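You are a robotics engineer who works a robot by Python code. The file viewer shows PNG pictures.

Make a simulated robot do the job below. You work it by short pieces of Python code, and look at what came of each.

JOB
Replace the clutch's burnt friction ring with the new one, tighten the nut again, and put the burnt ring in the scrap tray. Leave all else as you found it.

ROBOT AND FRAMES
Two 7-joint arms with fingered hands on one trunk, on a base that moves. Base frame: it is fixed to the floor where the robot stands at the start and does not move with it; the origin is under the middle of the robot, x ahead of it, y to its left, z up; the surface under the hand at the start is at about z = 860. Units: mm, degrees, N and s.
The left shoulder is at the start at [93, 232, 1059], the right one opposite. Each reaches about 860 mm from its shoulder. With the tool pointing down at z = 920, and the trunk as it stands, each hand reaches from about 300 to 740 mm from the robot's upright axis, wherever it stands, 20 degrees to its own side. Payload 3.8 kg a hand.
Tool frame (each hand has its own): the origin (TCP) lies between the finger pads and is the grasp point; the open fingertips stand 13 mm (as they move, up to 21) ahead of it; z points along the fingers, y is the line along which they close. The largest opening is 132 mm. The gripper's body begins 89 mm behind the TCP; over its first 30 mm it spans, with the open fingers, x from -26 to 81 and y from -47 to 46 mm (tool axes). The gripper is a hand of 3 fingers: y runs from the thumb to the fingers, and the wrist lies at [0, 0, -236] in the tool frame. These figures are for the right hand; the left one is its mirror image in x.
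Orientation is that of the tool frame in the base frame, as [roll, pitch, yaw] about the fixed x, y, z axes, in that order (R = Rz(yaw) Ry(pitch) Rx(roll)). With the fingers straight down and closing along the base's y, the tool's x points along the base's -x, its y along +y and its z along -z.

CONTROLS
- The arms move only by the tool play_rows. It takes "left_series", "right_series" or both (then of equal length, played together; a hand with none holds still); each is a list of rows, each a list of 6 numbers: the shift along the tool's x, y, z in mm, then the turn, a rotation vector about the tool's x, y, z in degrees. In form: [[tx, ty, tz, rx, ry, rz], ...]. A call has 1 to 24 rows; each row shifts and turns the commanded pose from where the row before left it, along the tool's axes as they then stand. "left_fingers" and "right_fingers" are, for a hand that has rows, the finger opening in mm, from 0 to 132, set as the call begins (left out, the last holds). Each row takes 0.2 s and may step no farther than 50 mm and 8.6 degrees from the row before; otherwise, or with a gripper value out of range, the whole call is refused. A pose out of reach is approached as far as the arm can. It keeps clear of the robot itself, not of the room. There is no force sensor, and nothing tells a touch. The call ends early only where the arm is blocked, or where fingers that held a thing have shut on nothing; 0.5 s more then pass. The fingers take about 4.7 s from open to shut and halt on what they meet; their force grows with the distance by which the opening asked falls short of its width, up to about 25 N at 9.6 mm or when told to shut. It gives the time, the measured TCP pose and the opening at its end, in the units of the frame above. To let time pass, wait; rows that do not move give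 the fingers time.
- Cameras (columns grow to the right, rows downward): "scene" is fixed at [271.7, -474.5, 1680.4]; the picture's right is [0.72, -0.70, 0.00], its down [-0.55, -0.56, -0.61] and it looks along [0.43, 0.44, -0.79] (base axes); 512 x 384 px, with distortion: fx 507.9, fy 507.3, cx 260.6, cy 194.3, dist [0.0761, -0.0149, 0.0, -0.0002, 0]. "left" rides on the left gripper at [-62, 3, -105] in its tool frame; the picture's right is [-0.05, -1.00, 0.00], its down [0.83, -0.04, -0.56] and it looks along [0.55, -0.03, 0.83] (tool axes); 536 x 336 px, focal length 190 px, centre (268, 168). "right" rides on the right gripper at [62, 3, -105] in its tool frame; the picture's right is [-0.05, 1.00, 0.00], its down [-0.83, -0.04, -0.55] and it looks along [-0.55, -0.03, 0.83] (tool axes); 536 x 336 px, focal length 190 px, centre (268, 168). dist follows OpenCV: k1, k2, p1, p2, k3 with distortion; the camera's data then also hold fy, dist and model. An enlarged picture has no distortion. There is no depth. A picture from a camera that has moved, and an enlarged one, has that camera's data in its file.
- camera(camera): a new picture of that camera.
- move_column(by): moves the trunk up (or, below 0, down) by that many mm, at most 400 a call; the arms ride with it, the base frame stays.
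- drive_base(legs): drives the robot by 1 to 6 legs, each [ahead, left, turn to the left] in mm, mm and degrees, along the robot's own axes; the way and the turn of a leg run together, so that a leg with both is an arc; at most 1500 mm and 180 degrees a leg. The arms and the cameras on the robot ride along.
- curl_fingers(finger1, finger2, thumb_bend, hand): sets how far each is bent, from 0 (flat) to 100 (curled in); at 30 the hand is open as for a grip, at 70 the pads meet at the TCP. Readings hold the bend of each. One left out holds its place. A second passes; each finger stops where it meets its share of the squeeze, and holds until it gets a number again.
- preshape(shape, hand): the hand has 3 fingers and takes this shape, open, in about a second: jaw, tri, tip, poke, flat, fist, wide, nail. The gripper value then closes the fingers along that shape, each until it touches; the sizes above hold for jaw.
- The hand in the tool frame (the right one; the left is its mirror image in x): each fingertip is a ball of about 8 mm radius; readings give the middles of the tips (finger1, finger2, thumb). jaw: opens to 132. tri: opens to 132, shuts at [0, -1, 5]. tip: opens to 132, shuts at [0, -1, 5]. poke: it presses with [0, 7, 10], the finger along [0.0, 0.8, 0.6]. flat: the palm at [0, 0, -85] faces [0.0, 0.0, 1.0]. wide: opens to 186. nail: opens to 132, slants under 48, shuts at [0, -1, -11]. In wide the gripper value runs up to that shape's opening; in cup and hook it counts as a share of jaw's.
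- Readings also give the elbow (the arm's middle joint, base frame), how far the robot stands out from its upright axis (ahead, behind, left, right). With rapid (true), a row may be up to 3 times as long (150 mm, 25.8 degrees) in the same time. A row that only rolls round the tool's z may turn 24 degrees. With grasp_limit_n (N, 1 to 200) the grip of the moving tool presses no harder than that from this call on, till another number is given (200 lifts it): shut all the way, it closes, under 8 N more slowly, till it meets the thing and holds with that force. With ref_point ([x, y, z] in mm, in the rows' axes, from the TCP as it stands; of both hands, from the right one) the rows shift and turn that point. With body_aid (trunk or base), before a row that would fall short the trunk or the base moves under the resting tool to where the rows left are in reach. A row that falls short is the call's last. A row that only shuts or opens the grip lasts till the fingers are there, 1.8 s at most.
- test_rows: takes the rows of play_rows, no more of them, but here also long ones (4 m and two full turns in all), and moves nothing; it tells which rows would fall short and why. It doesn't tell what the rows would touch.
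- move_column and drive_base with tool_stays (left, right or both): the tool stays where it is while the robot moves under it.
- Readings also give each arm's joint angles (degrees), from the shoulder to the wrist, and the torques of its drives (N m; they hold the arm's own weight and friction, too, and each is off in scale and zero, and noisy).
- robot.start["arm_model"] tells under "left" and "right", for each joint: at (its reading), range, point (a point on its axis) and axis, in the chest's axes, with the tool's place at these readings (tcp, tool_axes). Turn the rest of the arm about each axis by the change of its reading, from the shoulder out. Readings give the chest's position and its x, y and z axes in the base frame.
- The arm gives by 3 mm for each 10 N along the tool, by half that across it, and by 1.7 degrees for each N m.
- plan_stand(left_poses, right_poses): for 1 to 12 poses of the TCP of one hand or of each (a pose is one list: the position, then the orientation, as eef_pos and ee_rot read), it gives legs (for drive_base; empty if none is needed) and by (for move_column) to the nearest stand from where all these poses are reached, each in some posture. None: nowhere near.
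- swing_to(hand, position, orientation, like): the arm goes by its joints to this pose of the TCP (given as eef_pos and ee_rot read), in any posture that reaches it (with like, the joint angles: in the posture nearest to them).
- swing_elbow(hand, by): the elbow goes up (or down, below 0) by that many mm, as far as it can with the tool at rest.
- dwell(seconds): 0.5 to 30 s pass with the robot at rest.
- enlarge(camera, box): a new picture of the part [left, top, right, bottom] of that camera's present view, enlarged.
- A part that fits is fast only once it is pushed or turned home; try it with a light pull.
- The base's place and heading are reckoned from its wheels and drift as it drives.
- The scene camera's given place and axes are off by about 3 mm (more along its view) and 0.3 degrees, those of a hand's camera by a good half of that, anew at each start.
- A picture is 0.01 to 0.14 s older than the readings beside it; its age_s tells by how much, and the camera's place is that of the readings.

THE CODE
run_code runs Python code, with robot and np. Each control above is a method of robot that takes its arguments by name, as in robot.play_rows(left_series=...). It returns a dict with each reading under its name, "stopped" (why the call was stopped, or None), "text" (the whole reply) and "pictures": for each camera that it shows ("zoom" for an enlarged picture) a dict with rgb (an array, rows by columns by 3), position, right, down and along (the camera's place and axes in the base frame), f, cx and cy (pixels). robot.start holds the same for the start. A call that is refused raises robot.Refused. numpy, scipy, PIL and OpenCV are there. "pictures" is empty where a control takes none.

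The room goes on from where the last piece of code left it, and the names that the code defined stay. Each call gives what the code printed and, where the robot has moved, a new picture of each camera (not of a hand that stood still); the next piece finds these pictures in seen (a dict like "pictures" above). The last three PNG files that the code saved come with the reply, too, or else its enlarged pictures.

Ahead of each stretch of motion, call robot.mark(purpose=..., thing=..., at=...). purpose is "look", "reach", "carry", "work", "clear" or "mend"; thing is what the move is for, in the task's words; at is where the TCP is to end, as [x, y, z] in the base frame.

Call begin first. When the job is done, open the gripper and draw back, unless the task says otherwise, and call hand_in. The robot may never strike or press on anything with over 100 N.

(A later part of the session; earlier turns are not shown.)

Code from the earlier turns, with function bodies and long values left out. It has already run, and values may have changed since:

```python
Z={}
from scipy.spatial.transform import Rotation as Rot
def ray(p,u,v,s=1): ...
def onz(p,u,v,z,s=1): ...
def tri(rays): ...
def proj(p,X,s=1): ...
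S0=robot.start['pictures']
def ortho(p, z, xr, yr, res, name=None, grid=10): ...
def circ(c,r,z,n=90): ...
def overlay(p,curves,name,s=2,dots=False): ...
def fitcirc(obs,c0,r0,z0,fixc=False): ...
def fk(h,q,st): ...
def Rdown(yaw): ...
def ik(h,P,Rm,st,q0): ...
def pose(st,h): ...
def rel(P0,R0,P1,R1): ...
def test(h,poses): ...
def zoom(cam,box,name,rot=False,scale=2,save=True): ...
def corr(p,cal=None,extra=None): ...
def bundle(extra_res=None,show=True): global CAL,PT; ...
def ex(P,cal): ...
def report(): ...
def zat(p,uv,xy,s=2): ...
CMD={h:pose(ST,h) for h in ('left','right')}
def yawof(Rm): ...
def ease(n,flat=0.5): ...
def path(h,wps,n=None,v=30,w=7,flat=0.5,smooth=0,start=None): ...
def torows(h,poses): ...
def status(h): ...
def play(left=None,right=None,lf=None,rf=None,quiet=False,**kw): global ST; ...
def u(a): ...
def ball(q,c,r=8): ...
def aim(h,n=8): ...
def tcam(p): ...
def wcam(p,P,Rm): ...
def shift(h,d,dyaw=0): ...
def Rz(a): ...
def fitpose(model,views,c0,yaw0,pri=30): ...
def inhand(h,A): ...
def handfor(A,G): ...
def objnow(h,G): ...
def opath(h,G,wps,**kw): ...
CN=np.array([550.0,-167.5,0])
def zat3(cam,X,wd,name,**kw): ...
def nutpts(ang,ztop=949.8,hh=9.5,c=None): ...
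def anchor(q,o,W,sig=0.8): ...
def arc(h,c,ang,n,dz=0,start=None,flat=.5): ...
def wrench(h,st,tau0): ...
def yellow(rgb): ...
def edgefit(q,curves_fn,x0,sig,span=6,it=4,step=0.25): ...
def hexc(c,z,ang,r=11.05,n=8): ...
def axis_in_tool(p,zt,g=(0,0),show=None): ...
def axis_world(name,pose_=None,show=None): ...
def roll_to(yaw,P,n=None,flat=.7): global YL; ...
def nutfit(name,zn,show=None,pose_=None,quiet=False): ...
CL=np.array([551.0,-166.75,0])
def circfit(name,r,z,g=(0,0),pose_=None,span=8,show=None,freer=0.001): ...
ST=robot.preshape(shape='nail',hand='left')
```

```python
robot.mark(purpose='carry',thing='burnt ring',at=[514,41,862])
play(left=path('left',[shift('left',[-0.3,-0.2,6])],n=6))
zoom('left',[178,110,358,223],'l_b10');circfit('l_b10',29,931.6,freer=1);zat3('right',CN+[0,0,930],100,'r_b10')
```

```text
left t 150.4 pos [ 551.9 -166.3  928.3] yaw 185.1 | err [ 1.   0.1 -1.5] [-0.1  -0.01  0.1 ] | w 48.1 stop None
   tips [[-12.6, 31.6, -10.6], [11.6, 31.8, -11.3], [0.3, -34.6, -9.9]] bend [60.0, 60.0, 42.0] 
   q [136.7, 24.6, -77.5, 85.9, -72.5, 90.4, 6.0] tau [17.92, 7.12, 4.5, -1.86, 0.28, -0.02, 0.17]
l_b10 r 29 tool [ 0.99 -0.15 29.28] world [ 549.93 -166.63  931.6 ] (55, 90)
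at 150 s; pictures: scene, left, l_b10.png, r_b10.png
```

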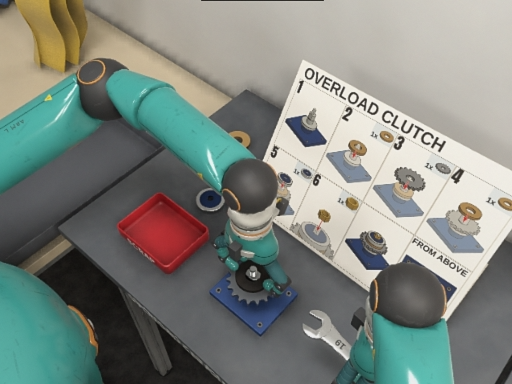

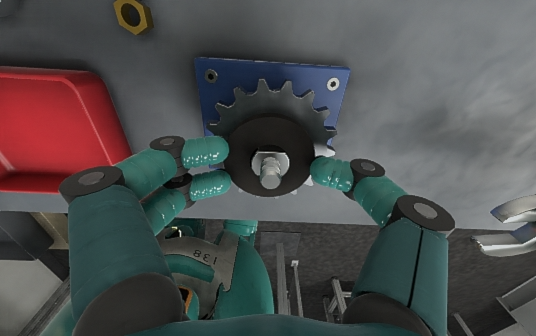

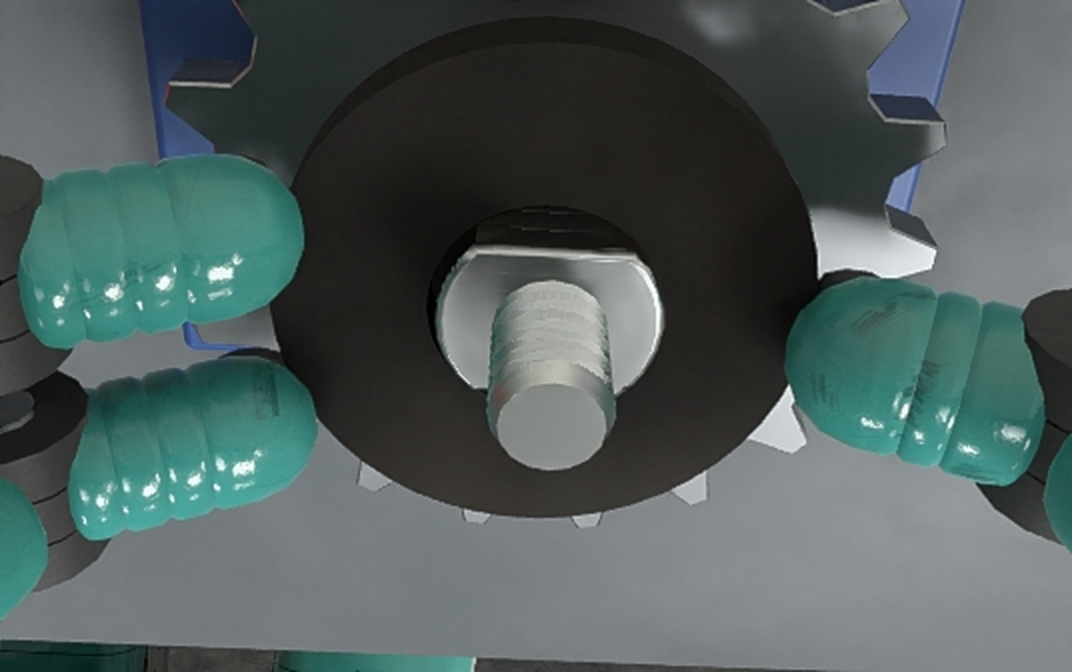

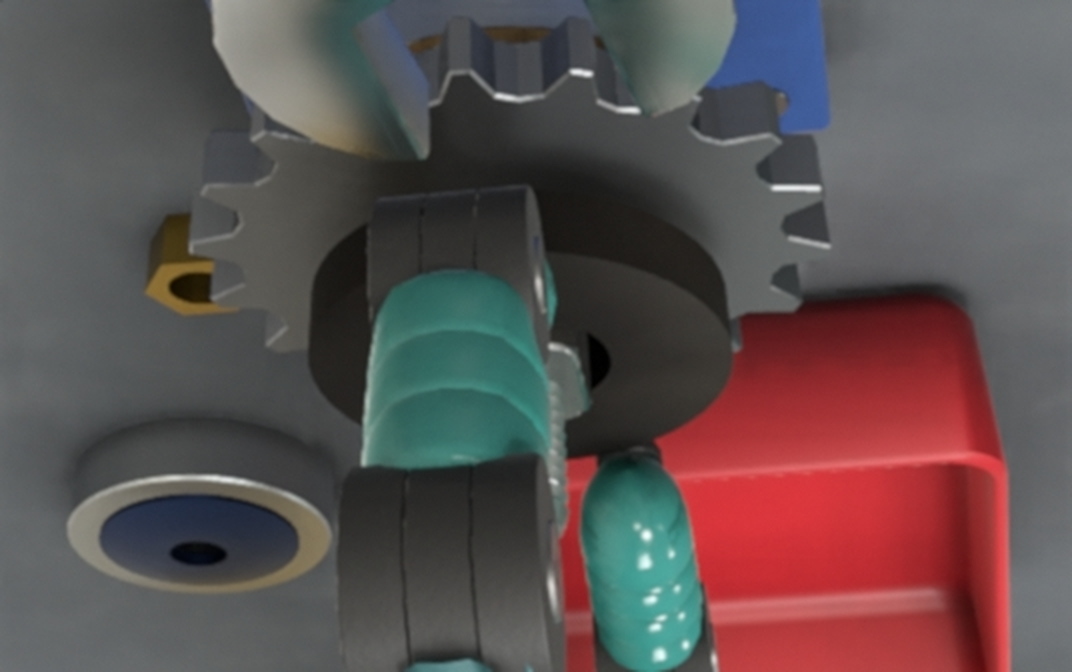

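```python
p=dict(seen['left'],cam='left');q=tcam(p)
for uv,x in [((168,143),-21),((366,165),-10),((180,178),3),((92,178),-22),((423,209),-11)]:
    o,d=ray(q,*uv);print(o+d*(x-o[0])/d[0])
sq=corr(dict(Z['s_tray'],cam='scene'));lq=corr(dict(S0['left'],cam='left',old=True))
for a_,b_ in [((170,328),(282,107)),((466,95),(284,30)),((818,357),(384,27)),((520,628),(364,106))]:
    print(tri([ray(sq,*a_,2),ray(lq,*b_)]))
ortho(sq,888,(440,590),(-50,130),0.2,'o_tray',10)
sq=corr(Z['s_ring']);r_=edgefit(sq,lambda x:[circ(x[:2],x[2],867.6)],[783,124,29],[9,9,2]);print(r_)
r_=edgefit(sq,lambda x:[circ(x[:2],x[2],867.6)],[*r_[0][:2],12.4],[9,9,2],span=2);print(r_)
```

```text
[-21.    48.21 -24.21]
[-10.   -52.22 -17.59]
[  3.    49.36 -19.38]
[-22.    60.06 -53.7 ]
[-11.   -60.41 -50.62]
(array([458.24, 103.89, 888.11]), [0.1938030368872892, 0.19380303688738948])
(array([559.84, 111.24, 888.98]), [0.960035453445704, 0.9600354534458274])
(array([571.01, -20.82, 891.15]), [0.03142152543322407, 0.03142152543331437])
(array([467.96, -29.83, 889.54]), [0.33342287026551537, 0.33342287026565365])
(array([779.88, 126.59,  29.14]), 90, 90)
(array([779.9 , 126.61,  12.37]), 90, 90)
at 150 s; pictures: o_tray.png
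```

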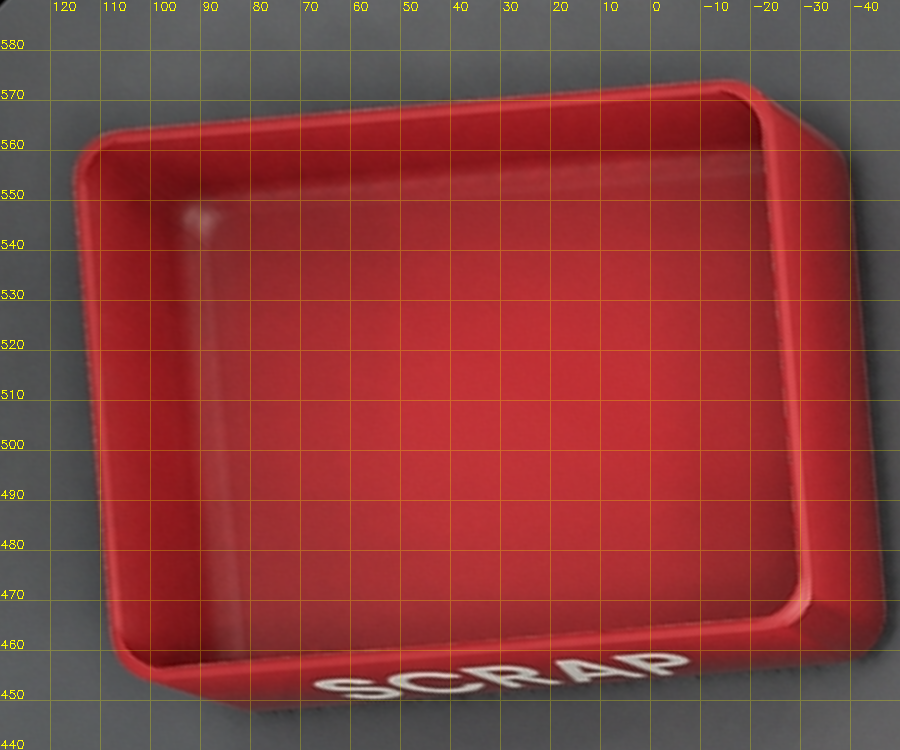

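```python
TP=np.array([515,43.,0])
pl=path('left',[shift('left',[0,0,10])],n=4,flat=.9)
pl+=path('left',[(CL+[0,0,971],Rdown(185)),(CL+[-12,70,968],Rdown(185)),(TP+[0,0,918],Rdown(185)),(TP+[0,0,870.5],Rdown(185))],n=18,smooth=.4,flat=.55,start=pl[-1])
ok=play(left=pl)
if ok:
    robot.mark(purpose='clear',thing='burnt ring',at=[515,43,870.5])
    play(left=[CMD['left']],lf=58)
zat3('scene',TP+[0,0,875],120,'s_tr')
```

```text
left t 155.2 pos [515.7  43.2 870. ] yaw 185.1 | err [ 0.7  0.2 -0.5] [-0.1  -0.01  0.1 ] | w 48.1 stop None
   tips [[-11.9, 30.1, -10.1], [11.6, 31.8, -11.3], [0.3, -34.6, -9.9]] bend [59.0, 60.0, 42.0] 
   q [123.1, 60.6, -77.4, 127.1, -78.3, 85.4, 8.2] tau [15.03, 4.63, 4.18, -1.26, 0.14, -0.2, 0.24]
left t 156.5 pos [515.8  43.1 870.4] yaw 185.1 | err [ 0.8  0.1 -0.1] [ 0.  -0.   0.1] | w 57.9 stop None
   tips [[-11.9, 36.7, -4.1], [11.9, 37.2, -3.6], [0.0, -37.3, -5.5]] bend [54.0, 54.0, 42.0] 
   q [123.2, 60.6, -77.4, 127.1, -78.3, 85.5, 8.3] tau [14.4, 5.11, 3.93, -1.49, 0.08, -0.11, 0.21]
at 157 s; pictures: scene, left, s_tr.png
```

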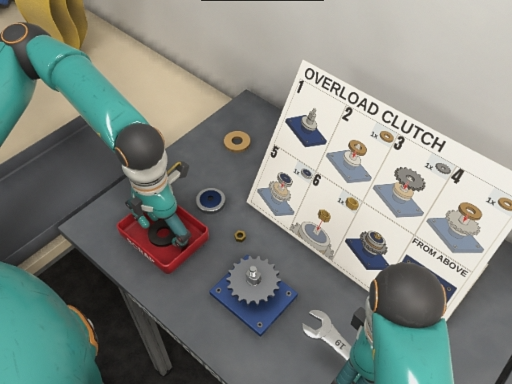

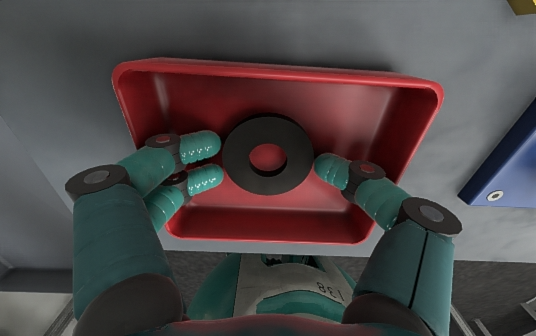

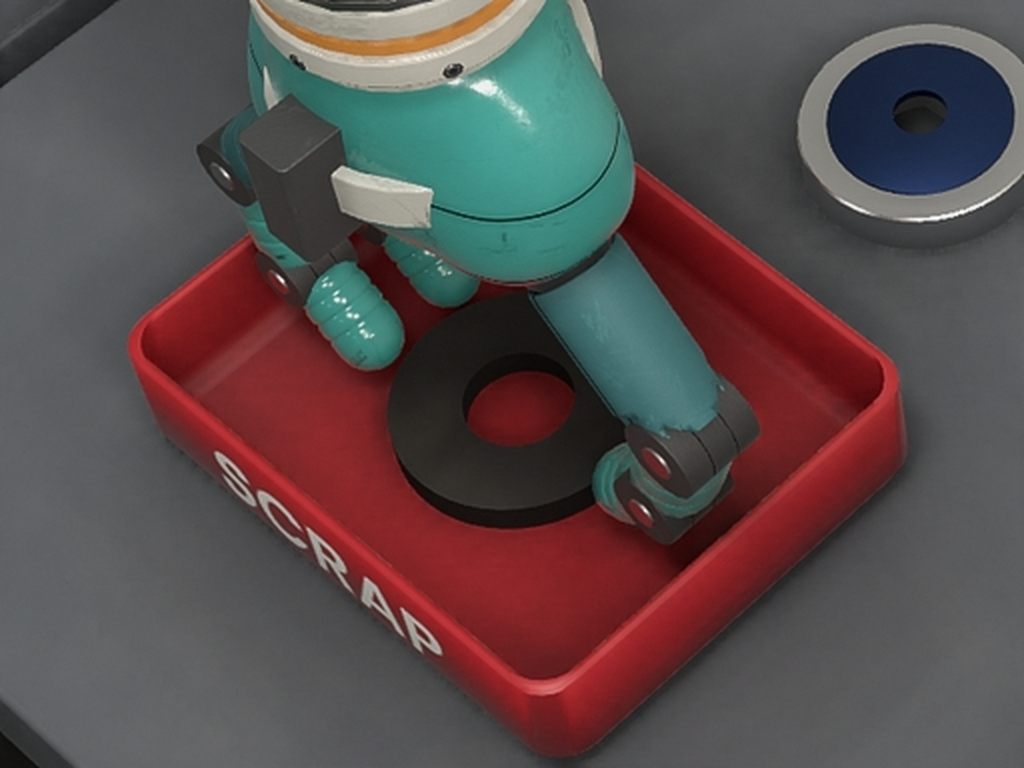

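```python
sq=corr(dict(seen['scene'],cam='scene'));print(onz(sq,247,91,860),onz(sq,281,109,860))
RP=np.array([780.8,127.4,0])
pl=path('left',[(TP+[0,0,918],Rdown(185)),(RP+[-20,-6,912],Rdown(185)),(RP+[0,0,884],Rdown(185))],n=16,smooth=.45,flat=.55)
t=robot.test_rows(left_series=torows('left',pl))['text'];print(t)
if t.startswith('every') and onz(sq,281,109,860)[0]>885:
    robot.mark(purpose='reach',thing='new ring',at=[780.8,127.4,865])
    play(left=pl)
    zoom('left',[178,90,358,203],'l_r1');circfit('l_r1',29.2,867.2,freer=1,span=12);circfit('l_r1',12.4,867.2,freer=1)
```

```text
[913.24 236.57 860.  ] [927.22 134.86 860.  ]
every row is in reach
left fingertips at the last pose, as now bent (base frame): [[790.0, 165.0, 889.0], [766.0, 163.0, 889.0], [784.0, 91.0, 890.0]]
left t 160.2 pos [780.7 125.7 884.3] yaw 185.1 | err [-0.1 -1.7  0.3] [-0.11  0.09  0.1 ] | w 58.1 stop None
   tips [[-11.9, 36.7, -4.1], [11.9, 37.2, -3.6], [-0.1, -38.6, -5.1]] bend [54.0, 54.0, 42.0] 
   q [121.3, 49.6, -79.1, 61.3, -81.8, 92.9, -46.6] tau [20.52, 7.48, 3.38, -1.0, 0.02, -0.25, 0.19]
l_r1 r 29.2 tool [ 1.17 -0.01 28.94] world [779.63 127.29 867.2 ] (90, 90)
l_r1 r 12.4 tool [ 1.15  0.01 12.38] world [779.65 127.31 867.2 ] (90, 90)
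at 160 s; pictures: scene, left, l_r1.png
```

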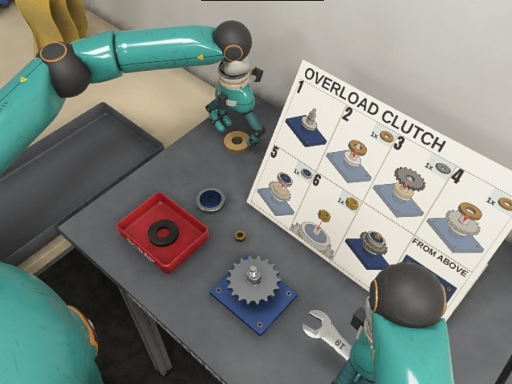

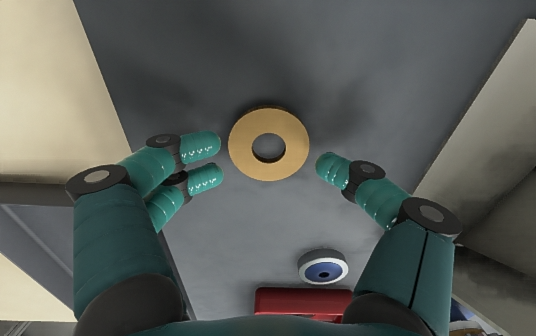

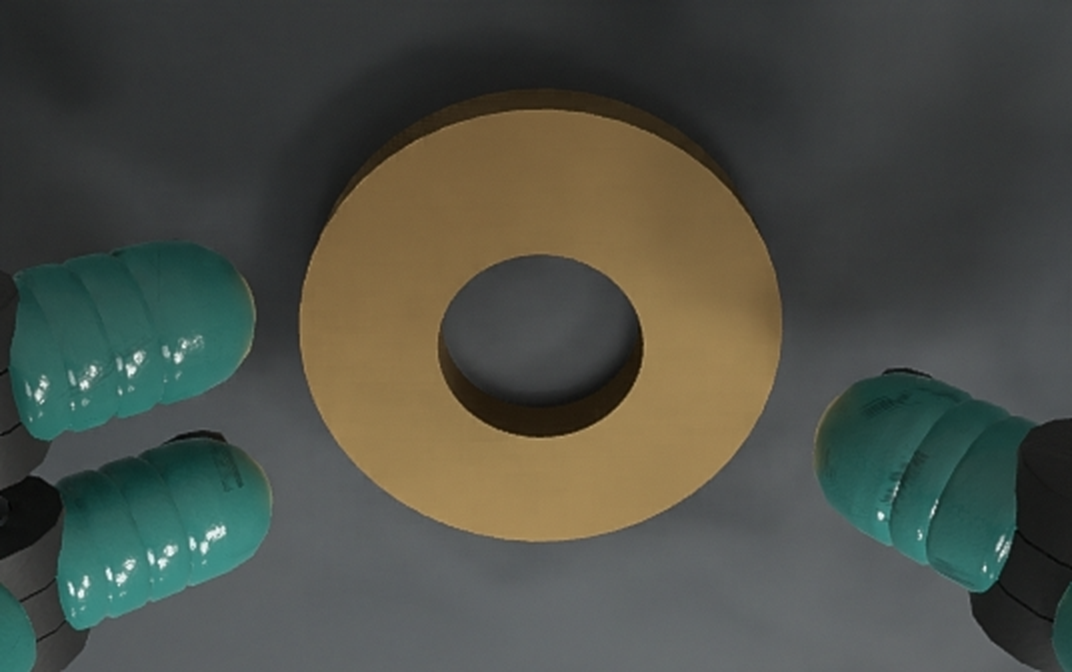

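```python
RP=np.array([779.8,127.4,0])
play(left=path('left',[(RP+[0,0,864.9],Rdown(185))],n=5),lf=55)
play(left=[CMD['left']]*9,lf=0)
zoom('left',[178,110,358,223],'l_r2');circfit('l_r2',29,867.0,freer=1)
robot.mark(purpose='carry',thing='new ring',at=[551,-166.7,924])
if 45<ST['left_width']<50:
    play(left=path('left',[shift('left',[0,0,8])],n=5))
    zoom('left',[178,110,358,223],'l_r3');circfit('l_r3',29,875.0,freer=1)
```

```text
left t 161.5 pos [779.7 127.5 865.6] yaw 185.1 | err [-0.1  0.1  0.7] [-0.1  -0.01  0.1 ] | w 54.9 stop None
   tips [[-12.3, 34.8, -5.8], [11.7, 34.6, -6.0], [0.2, -37.2, -6.9]] bend [56.0, 56.0, 42.0] 
   q [119.6, 50.0, -79.3, 62.9, -82.5, 91.1, -45.9] tau [20.15, 6.23, 3.6, -1.23, 0.09, -0.21, 0.16]
STOPPED t: 164.4
left_eef_pos: [779.7, 127.5, 865.4]
left_ee_rot: [-179.9, 0.0, -174.9]
left_width: 19.8
left_shape: nail
left_bend: [66.0, 77.0, 48.0]
left_fingertips: [[-11.8, 23.1, -12.3], [11.8, 3.4, -11.7], [0.1, -25.3, -12.3]]
left_joint angles: [119.6, 50.0, -79.3, 62.9, -82.5, 91.1, -45.9]
left_joint torques: [20.37, 6.95, 4.24, -0.99, 0.24, -0.18, 0.2]
left_elbow: [530.5, 292.4, 1093.6]
right_eef_pos: [544.3, -403.0, 964.5]
right_ee_rot: [-179.8, 0.3, -91.9]
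right_width: 8.4
right_shape: nail
right_bend: [72.0, 72.0, 55.0]
right_fingertips: [[11.9, 13.6, -10.3], [-11.0, 12.8, -8.8], [-0.1, -17.3, -11.0]]
right_joint angles: [103.1, 105.5, -52.5, 116.9, -67.9, 99.9, 43.9]
right_joint torques: [6.71, 7.03, 6.63, -1.43, -0.02, 0.01, 0.21]
right_elbow: [312.9, -575.3, 1138.3]
left joints allow a turn about the tool's z of: [120.0, -220.0]
trunk travel left (down, up): [-347.0, 135.0]
robot x, y, heading: [128.3, -40.6, 0.3]
stands out: [736.0, 280.0, 404.0, 609.0]
chest position: [178.6, -44.5, 1045.0]
chest axes: [[0.8716, 0.0041, -0.4901], [-0.0047, 1.0, 0.0001], [0.4901, 0.0022, 0.8716]]
stopped in row 3 (left hand): the held thing left the tool; the commanded pose is now the measured one
left t 164.4 pos [779.7 127.5 865.4] yaw 185.1 | err [-0.1  0.1  0.5] [-0.1  -0.01  0.1 ] | w 19.8 stop stopped in row 3 (left hand): the held thing left the tool; the commanded pose is now the measured one
   tips [[-11.8, 23.1, -12.3], [11.8, 3.4, -11.7], [0.1, -25.3, -12.3]] bend [66.0, 77.0, 48.0] 
   q [119.6, 50.0, -79.3, 62.9, -82.5, 91.1, -45.9] tau [20.37, 6.95, 4.24, -0.99, 0.24, -0.18, 0.2]
l_r2 r 29 tool [-0.46  4.67 28.81] world [779.86 132.09 867.  ] (46, 90)
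at 165 s; pictures: scene, left, l_r2.png
```

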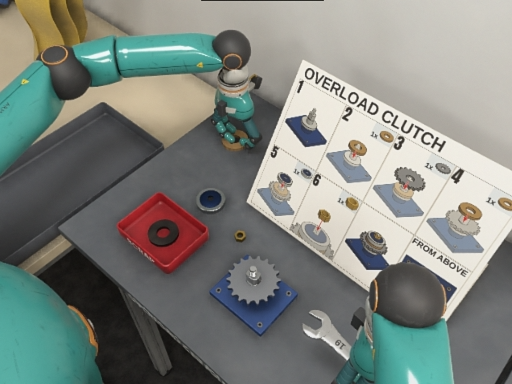

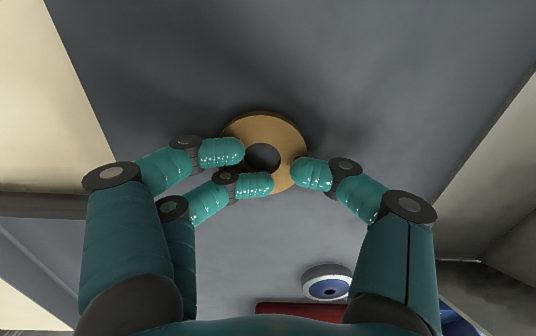

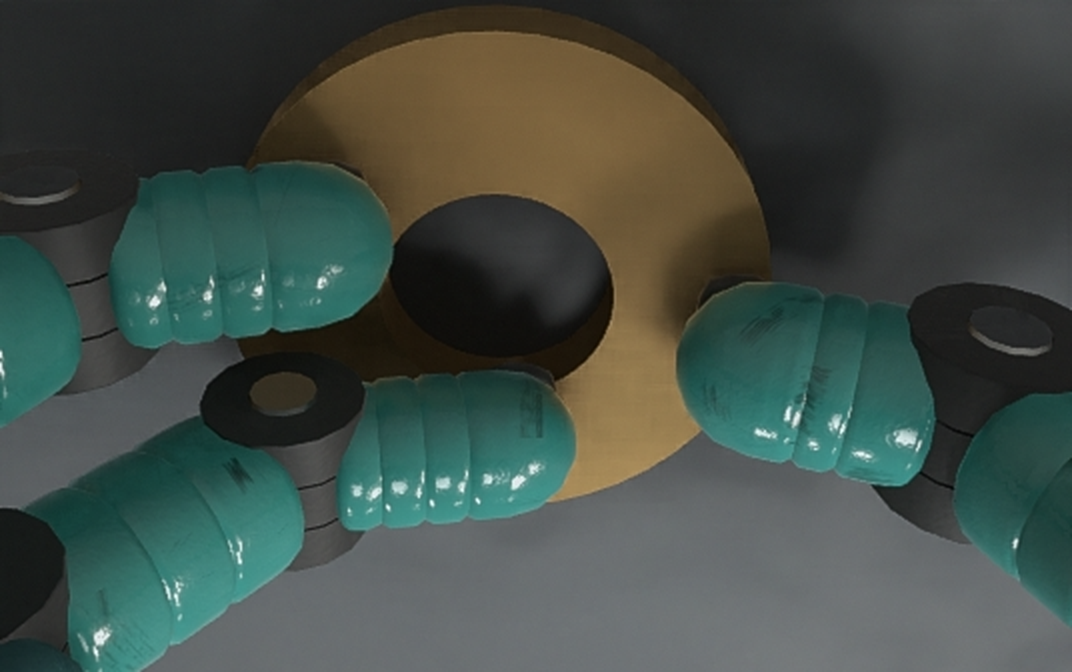

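```python
CMD['left']=(aim('left').mean(0),CMD['left'][1]);print(CMD['left'][0])
RP=np.array([779.9,132.1,0])
robot.mark(purpose='mend',thing='new ring',at=[779.9,132.1,862])
play(left=path('left',[shift('left',[0,0,3]),(RP+[0,0,869],Rdown(185))],n=7),lf=58)
zoom('left',[178,110,358,223],'l_r4');circfit('l_r4',29,866.8,freer=1);circfit('l_r4',12.4,866.8,freer=1)
```

```text
[779.57 129.23 864.98]
left t 167.4 pos [780.4 129.  872.6] yaw 185.0 | err [ 0.5 -3.1  3.6] [ 0.33 -0.27  0.  ] | w 58.8 stop None
   tips [[-12.4, 38.6, -4.5], [12.2, 38.8, -3.7], [-0.7, -38.2, -5.7]] bend [53.0, 53.0, 42.0] 
   q [120.2, 50.0, -79.3, 62.5, -82.5, 91.9, -46.1] tau [16.29, 5.64, 2.44, -0.47, 0.41, -0.53, 0.25]
l_r4 r 29 tool [-0.79 12.16 27.44] world [779.62 144.28 866.8 ] (37, 90)
l_r4 r 12.4 tool [-5.4  11.76 11.35] world [784.25 144.29 866.8 ] (26, 90)
at 167 s; pictures: scene, left, l_r4.png
```

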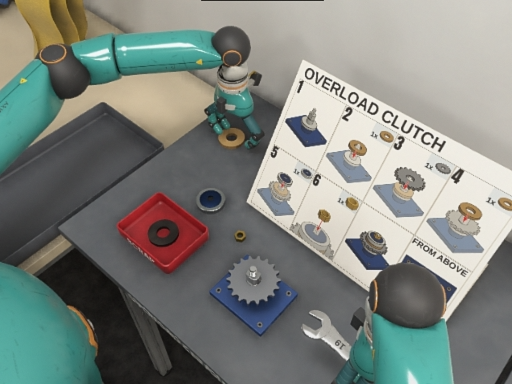

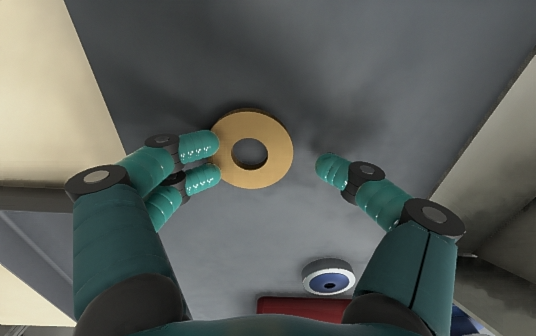

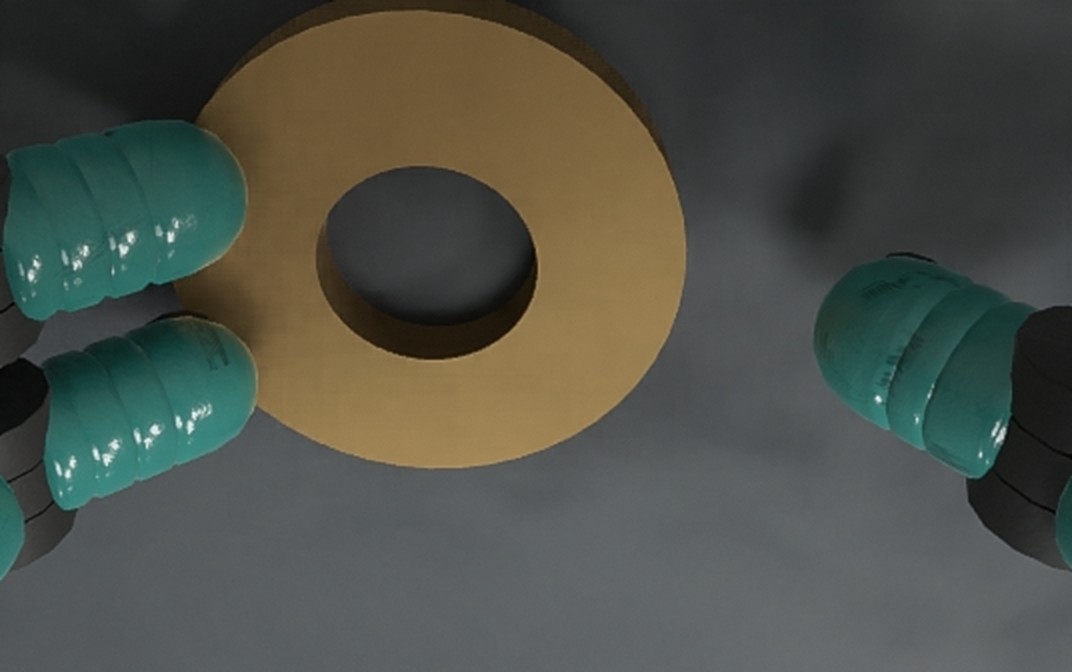

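```python
zat3('scene',[780,140,867],86,'s_r4');sq=corr(Z['s_r4'])
r_=max((edgefit(sq,lambda x:[circ(x[:2],29.1,867.6),circ(x[:2],12.4,867.6)],[779+dx,141+dy],[9,9]) for dx in (-2,0,2) for dy in (-3,0,3)),key=lambda r:r[1]);print(r_)
RP=np.r_[r_[0]+[-0.2,0.75],0]
play(left=path('left',[shift('left',[0,-1,8]),(RP+[0,0,877],Rdown(185))],n=5,smooth=.05))
zoom('left',[178,100,358,213],'l_r5');circfit('l_r5',29,866.8,freer=1);circfit('l_r5',12.4,866.8,freer=1)
```

```text
(array([777.92, 142.56]), 166, 180)
left t 168.8 pos [777.  140.7 877.7] yaw 185.0 | err [-0.72 -2.61  0.7 ] [-0. -0.  0.] | w 58.1 stop None
   tips [[-11.6, 36.7, -3.6], [11.9, 37.2, -3.8], [-0.7, -38.2, -5.7]] bend [54.0, 54.0, 42.0] 
   q [120.1, 52.0, -78.9, 63.7, -82.1, 92.3, -46.8] tau [20.13, 6.81, 3.85, -0.77, 0.17, -0.12, 0.16]
l_r5 r 29 tool [-0.38  0.84 28.9 ] world [778.02 144.18 866.8 ] (90, 90)
l_r5 r 12.4 tool [-0.41  0.83 12.37] world [778.05 144.17 866.8 ] (90, 90)
at 169 s; pictures: scene, left, s_r4.png, l_r5.png
```

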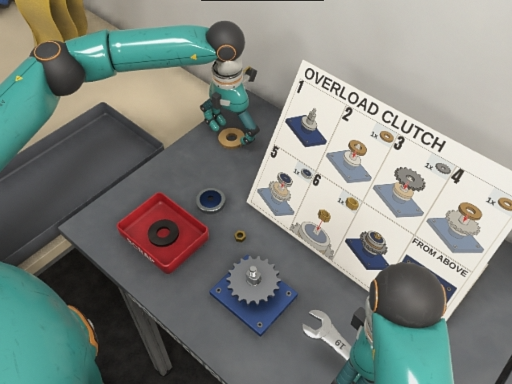

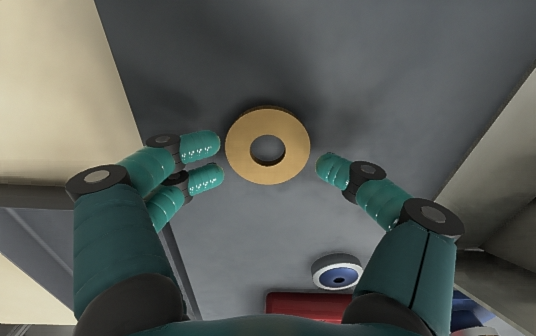

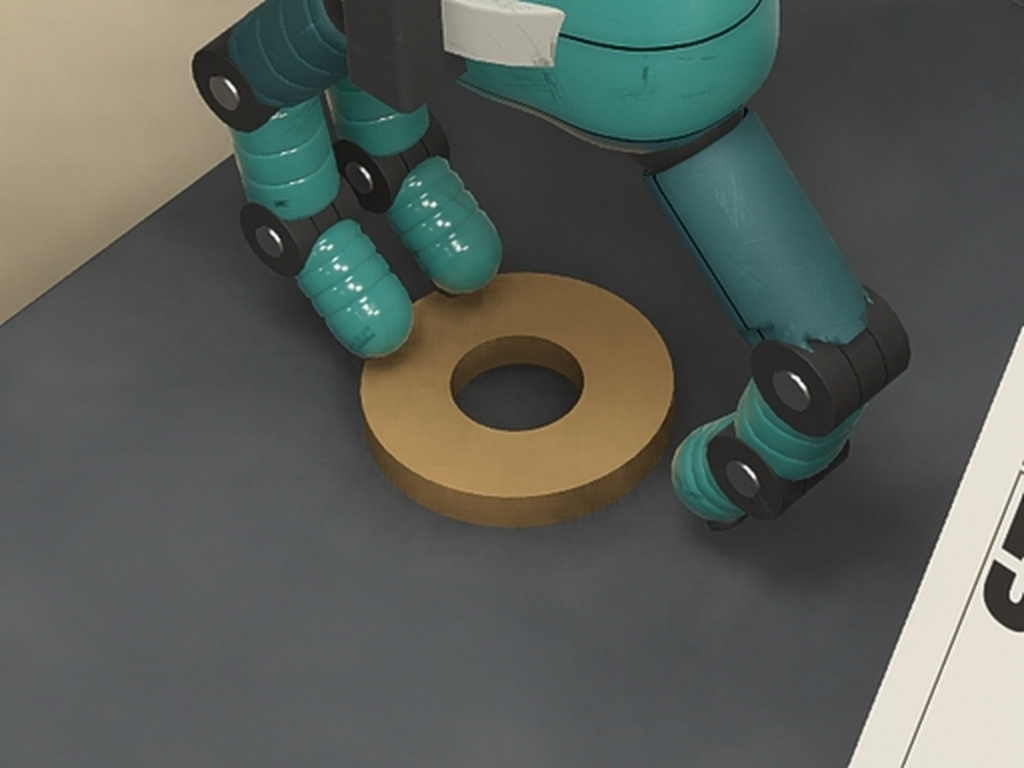

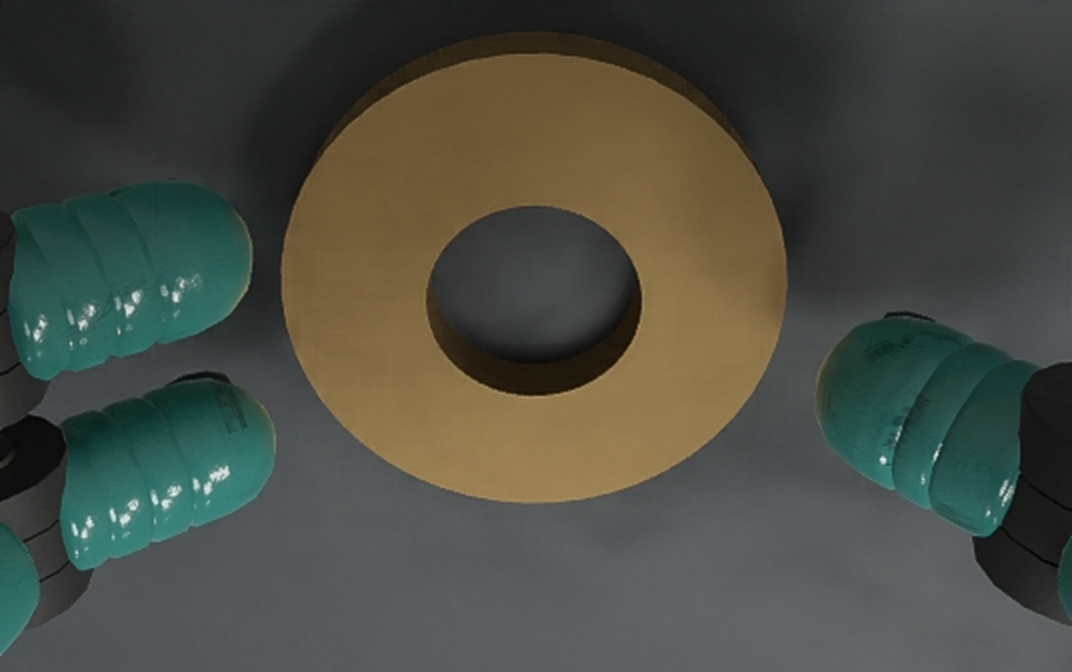

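```python
RP=np.array([778.0,144.2,0])
play(left=path('left',[(RP+[0,0,862.0],Rdown(185))],n=5),lf=55)
play(left=[CMD['left']]*9,lf=41)
zoom('left',[178,110,358,223],'l_r6');circfit('l_r6',29,866.8,freer=1);circfit('l_r6',12.4,866.8,freer=1);zat3('scene',[778,143,867],86,'s_r6')
```

```text
left t 169.9 pos [777.6 141.7 863.3] yaw 185.0 | err [-0.4 -2.5  1.3] [-0. -0.  0.] | w 54.6 stop None
   tips [[-12.1, 35.1, -5.6], [12.2, 34.5, -6.4], [-0.1, -36.4, -7.2]] bend [56.0, 56.0, 42.0] 
   q [118.7, 52.1, -79.1, 64.4, -82.7, 90.9, -46.6] tau [18.86, 7.46, 3.48, -0.82, -0.09, -0.21, 0.19]
left t 172.3 pos [777.5 142.1 863.3] yaw 185.0 | err [-0.5 -2.1  1.3] [-0.1  -0.01  0.  ] | w 51.6 stop None
   tips [[-11.3, 32.4, -8.3], [11.6, 32.4, -9.4], [0.3, -34.2, -9.5]] bend [57.0, 58.0, 42.0] 
   q [118.7, 52.2, -79.0, 64.4, -82.6, 90.8, -46.7] tau [19.42, 6.18, 3.3, -1.01, 0.07, -0.15, 0.18]
l_r6 r 29 tool [ 0.08 -0.21 29.07] world [777.94 143.98 866.8 ] (28, 90)
l_r6 r 12.4 tool [ 0.15 -0.06 12.46] world [777.85 144.12 866.8 ] (57, 90)
at 172 s; pictures: scene, left, l_r6.png, s_r6.png
```

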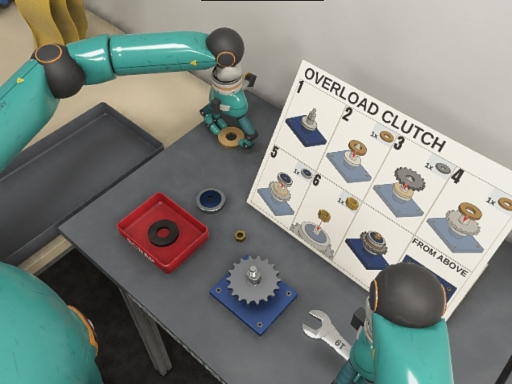

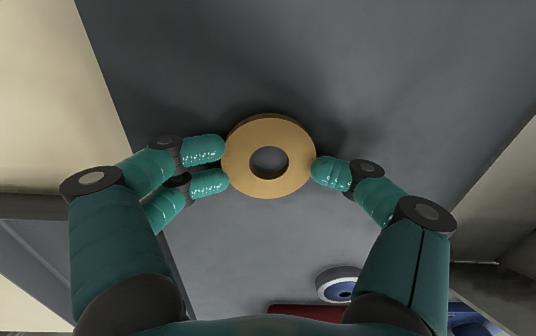

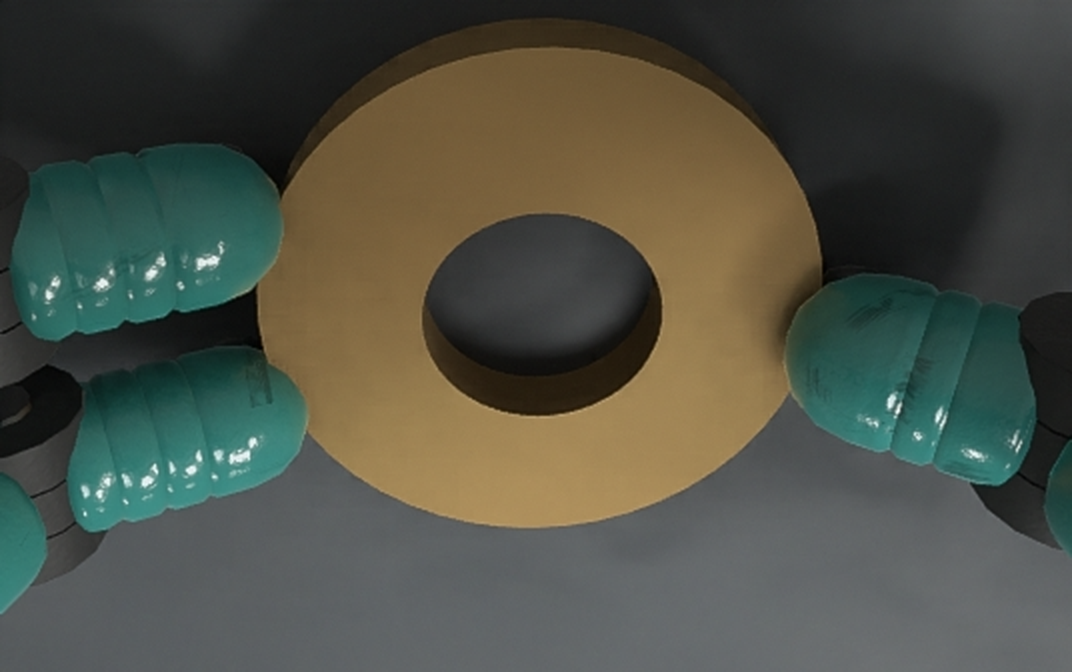

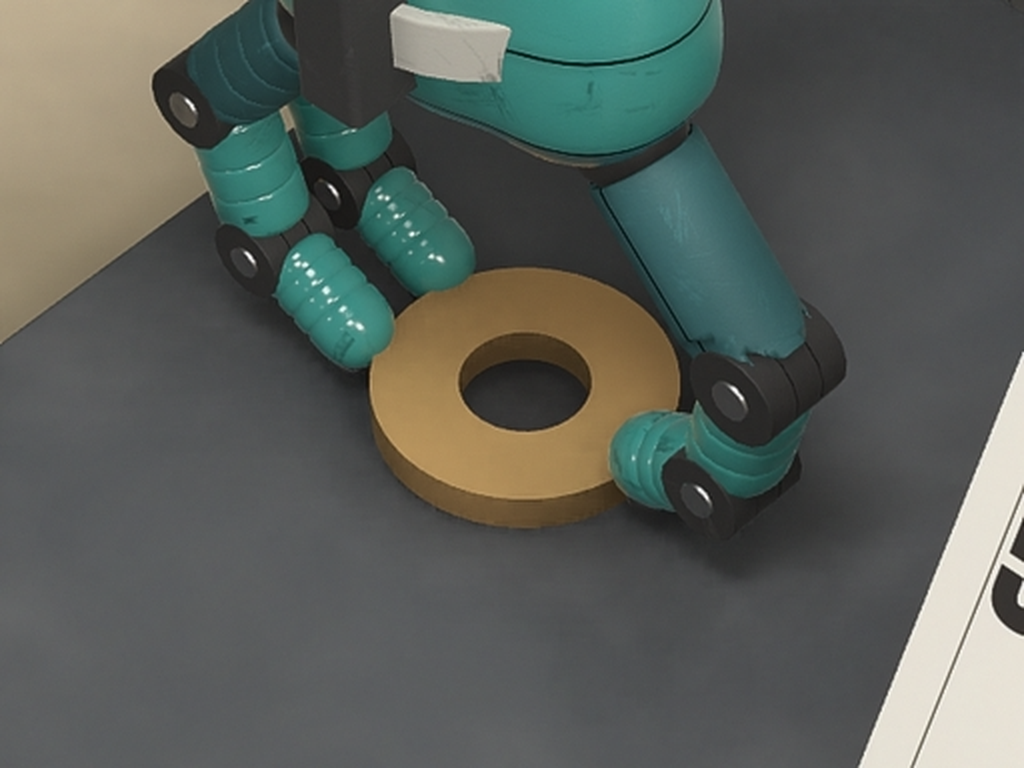

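```python
robot.mark(purpose='carry',thing='new ring',at=[551,-166.7,922])
play(left=path('left',[shift('left',[0,0,2.0])],n=10,flat=1))
zoom('left',[178,110,358,223],'l_r7');circfit('l_r7',29,868.8,freer=1);circfit('l_r7',12.4,868.8,freer=1);zat3('scene',[778,143,867],86,'s_r7')
```

```text
left t 174.4 pos [777.2 141.9 864.8] yaw 185.0 | err [-0.8 -2.3  0.8] [-0.11  0.09  0.  ] | w 50.2 stop None
   tips [[-11.5, 31.6, -9.0], [11.6, 32.4, -9.4], [0.2, -33.8, -9.9]] bend [58.0, 59.0, 42.0] 
   q [118.9, 52.0, -79.0, 64.0, -82.5, 91.0, -46.9] tau [19.98, 6.33, 3.43, -1.25, -0.09, -0.13, 0.21]
l_r7 r 29 tool [ 0.99  1.49 27.59] world [776.88 145.59 868.8 ] (28, 90)
l_r7 r 12.4 tool [-0.14 -0.77 12.22] world [778.2  143.44 868.8 ] (27, 90)
at 174 s; pictures: scene, l_r7.png, s_r7.png
```

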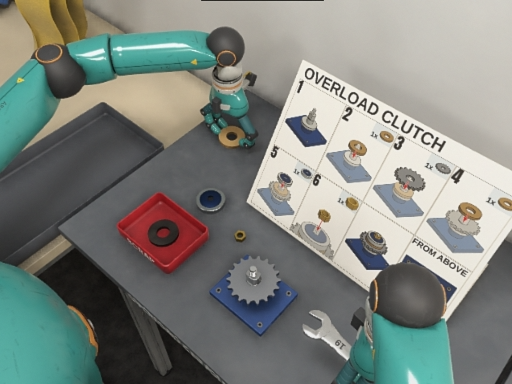

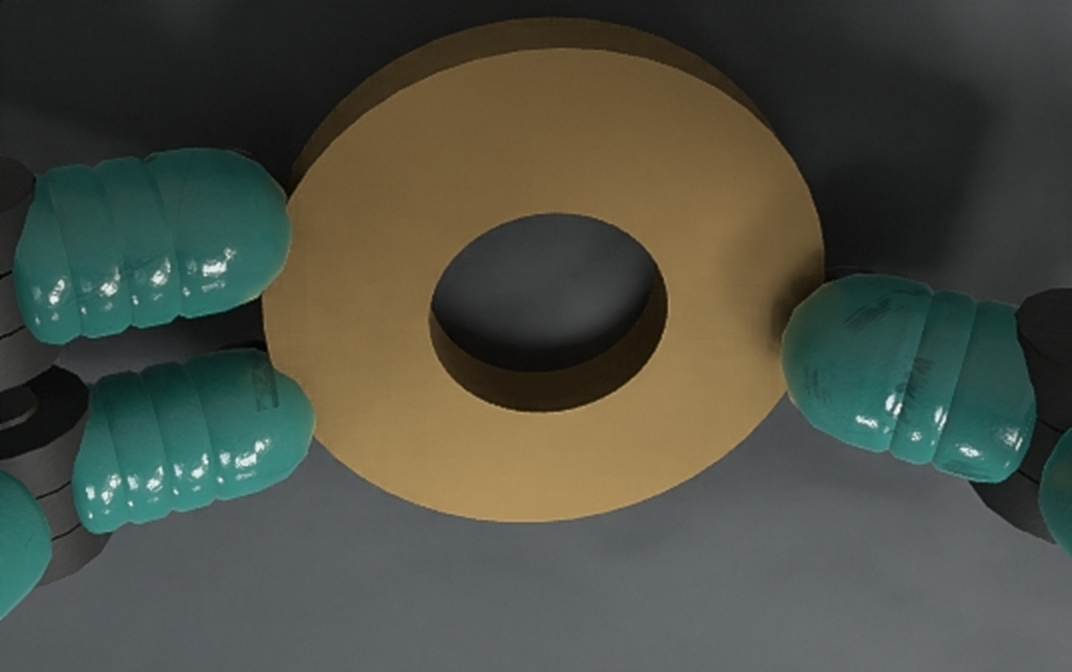

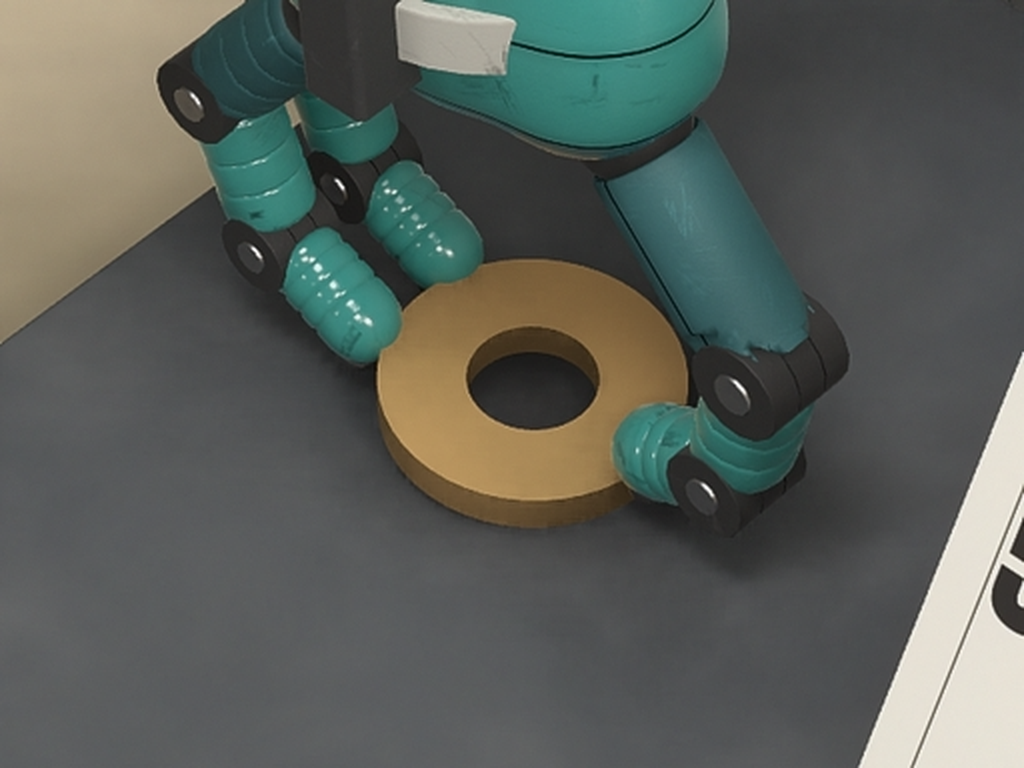

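```python
def ringpose(name,z0,rs=(29,12.4),show=None,dz=(0,0),g=(0,0)):
    q=tcam(Z[name])
    def fn(x):
        Rr=Rot.from_rotvec(np.radians([x[3],x[4],0])).as_matrix()
        return [circ([0,0],r,d)@Rr.T+x[:3] for r,d in zip(rs,dz)]
    b=max((edgefit(q,fn,[g[0]+dx,g[1]+dy,z0,a,0],[5,5,5,10,10],span=8,it=5) for dx,dy in [(0,0),(1,0),(-1,0),(0,1),(0,-1)] for a in (-3,0,3)),key=lambda r:r[1])
    print(name,'tool pose',b[0],b[1:])
    if show: overlay(q,fn(b[0]),show,dots=True)
    return b[0]
ringpose('l_r5',10.2);ringpose('l_r6',-4.8);ringpose('l_r7',-4)
play(left=path('left',[shift('left',[0,0,5.0])],n=8,flat=.7))
zoom('left',[178,110,358,223],'l_r8');x8=ringpose('l_r8',-4,show='ov');zat3('scene',[778,143,867],86,'s_r8')
```

```text
l_r5 tool pose [-0.18  0.82 10.6  -0.13  0.06] (180, 180)
l_r6 tool pose [-0.32 -0.13 -5.56 -3.27 -0.34] (165, 180)
l_r7 tool pose [-0.43 -0.82 -5.32 -6.2  -1.55] (163, 180)
left t 176.1 pos [777.4 141.6 869.5] yaw 185.0 | err [-0.6 -2.6  0.5] [-0. -0.  0.] | w 50.0 stop None
   tips [[-12.0, 32.5, -9.9], [12.2, 30.6, -8.8], [-0.3, -34.3, -9.5]] bend [59.0, 59.0, 42.0] 
   q [119.2, 52.0, -78.9, 64.0, -82.5, 91.5, -46.8] tau [20.65, 6.35, 3.88, -1.2, 0.11, -0.16, 0.21]
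l_r8 tool pose [-0.29 -1.02 -5.33 -7.2  -5.16] (164, 180)
at 176 s; pictures: scene, left, l_r8.png, ov.png, s_r8.png
```

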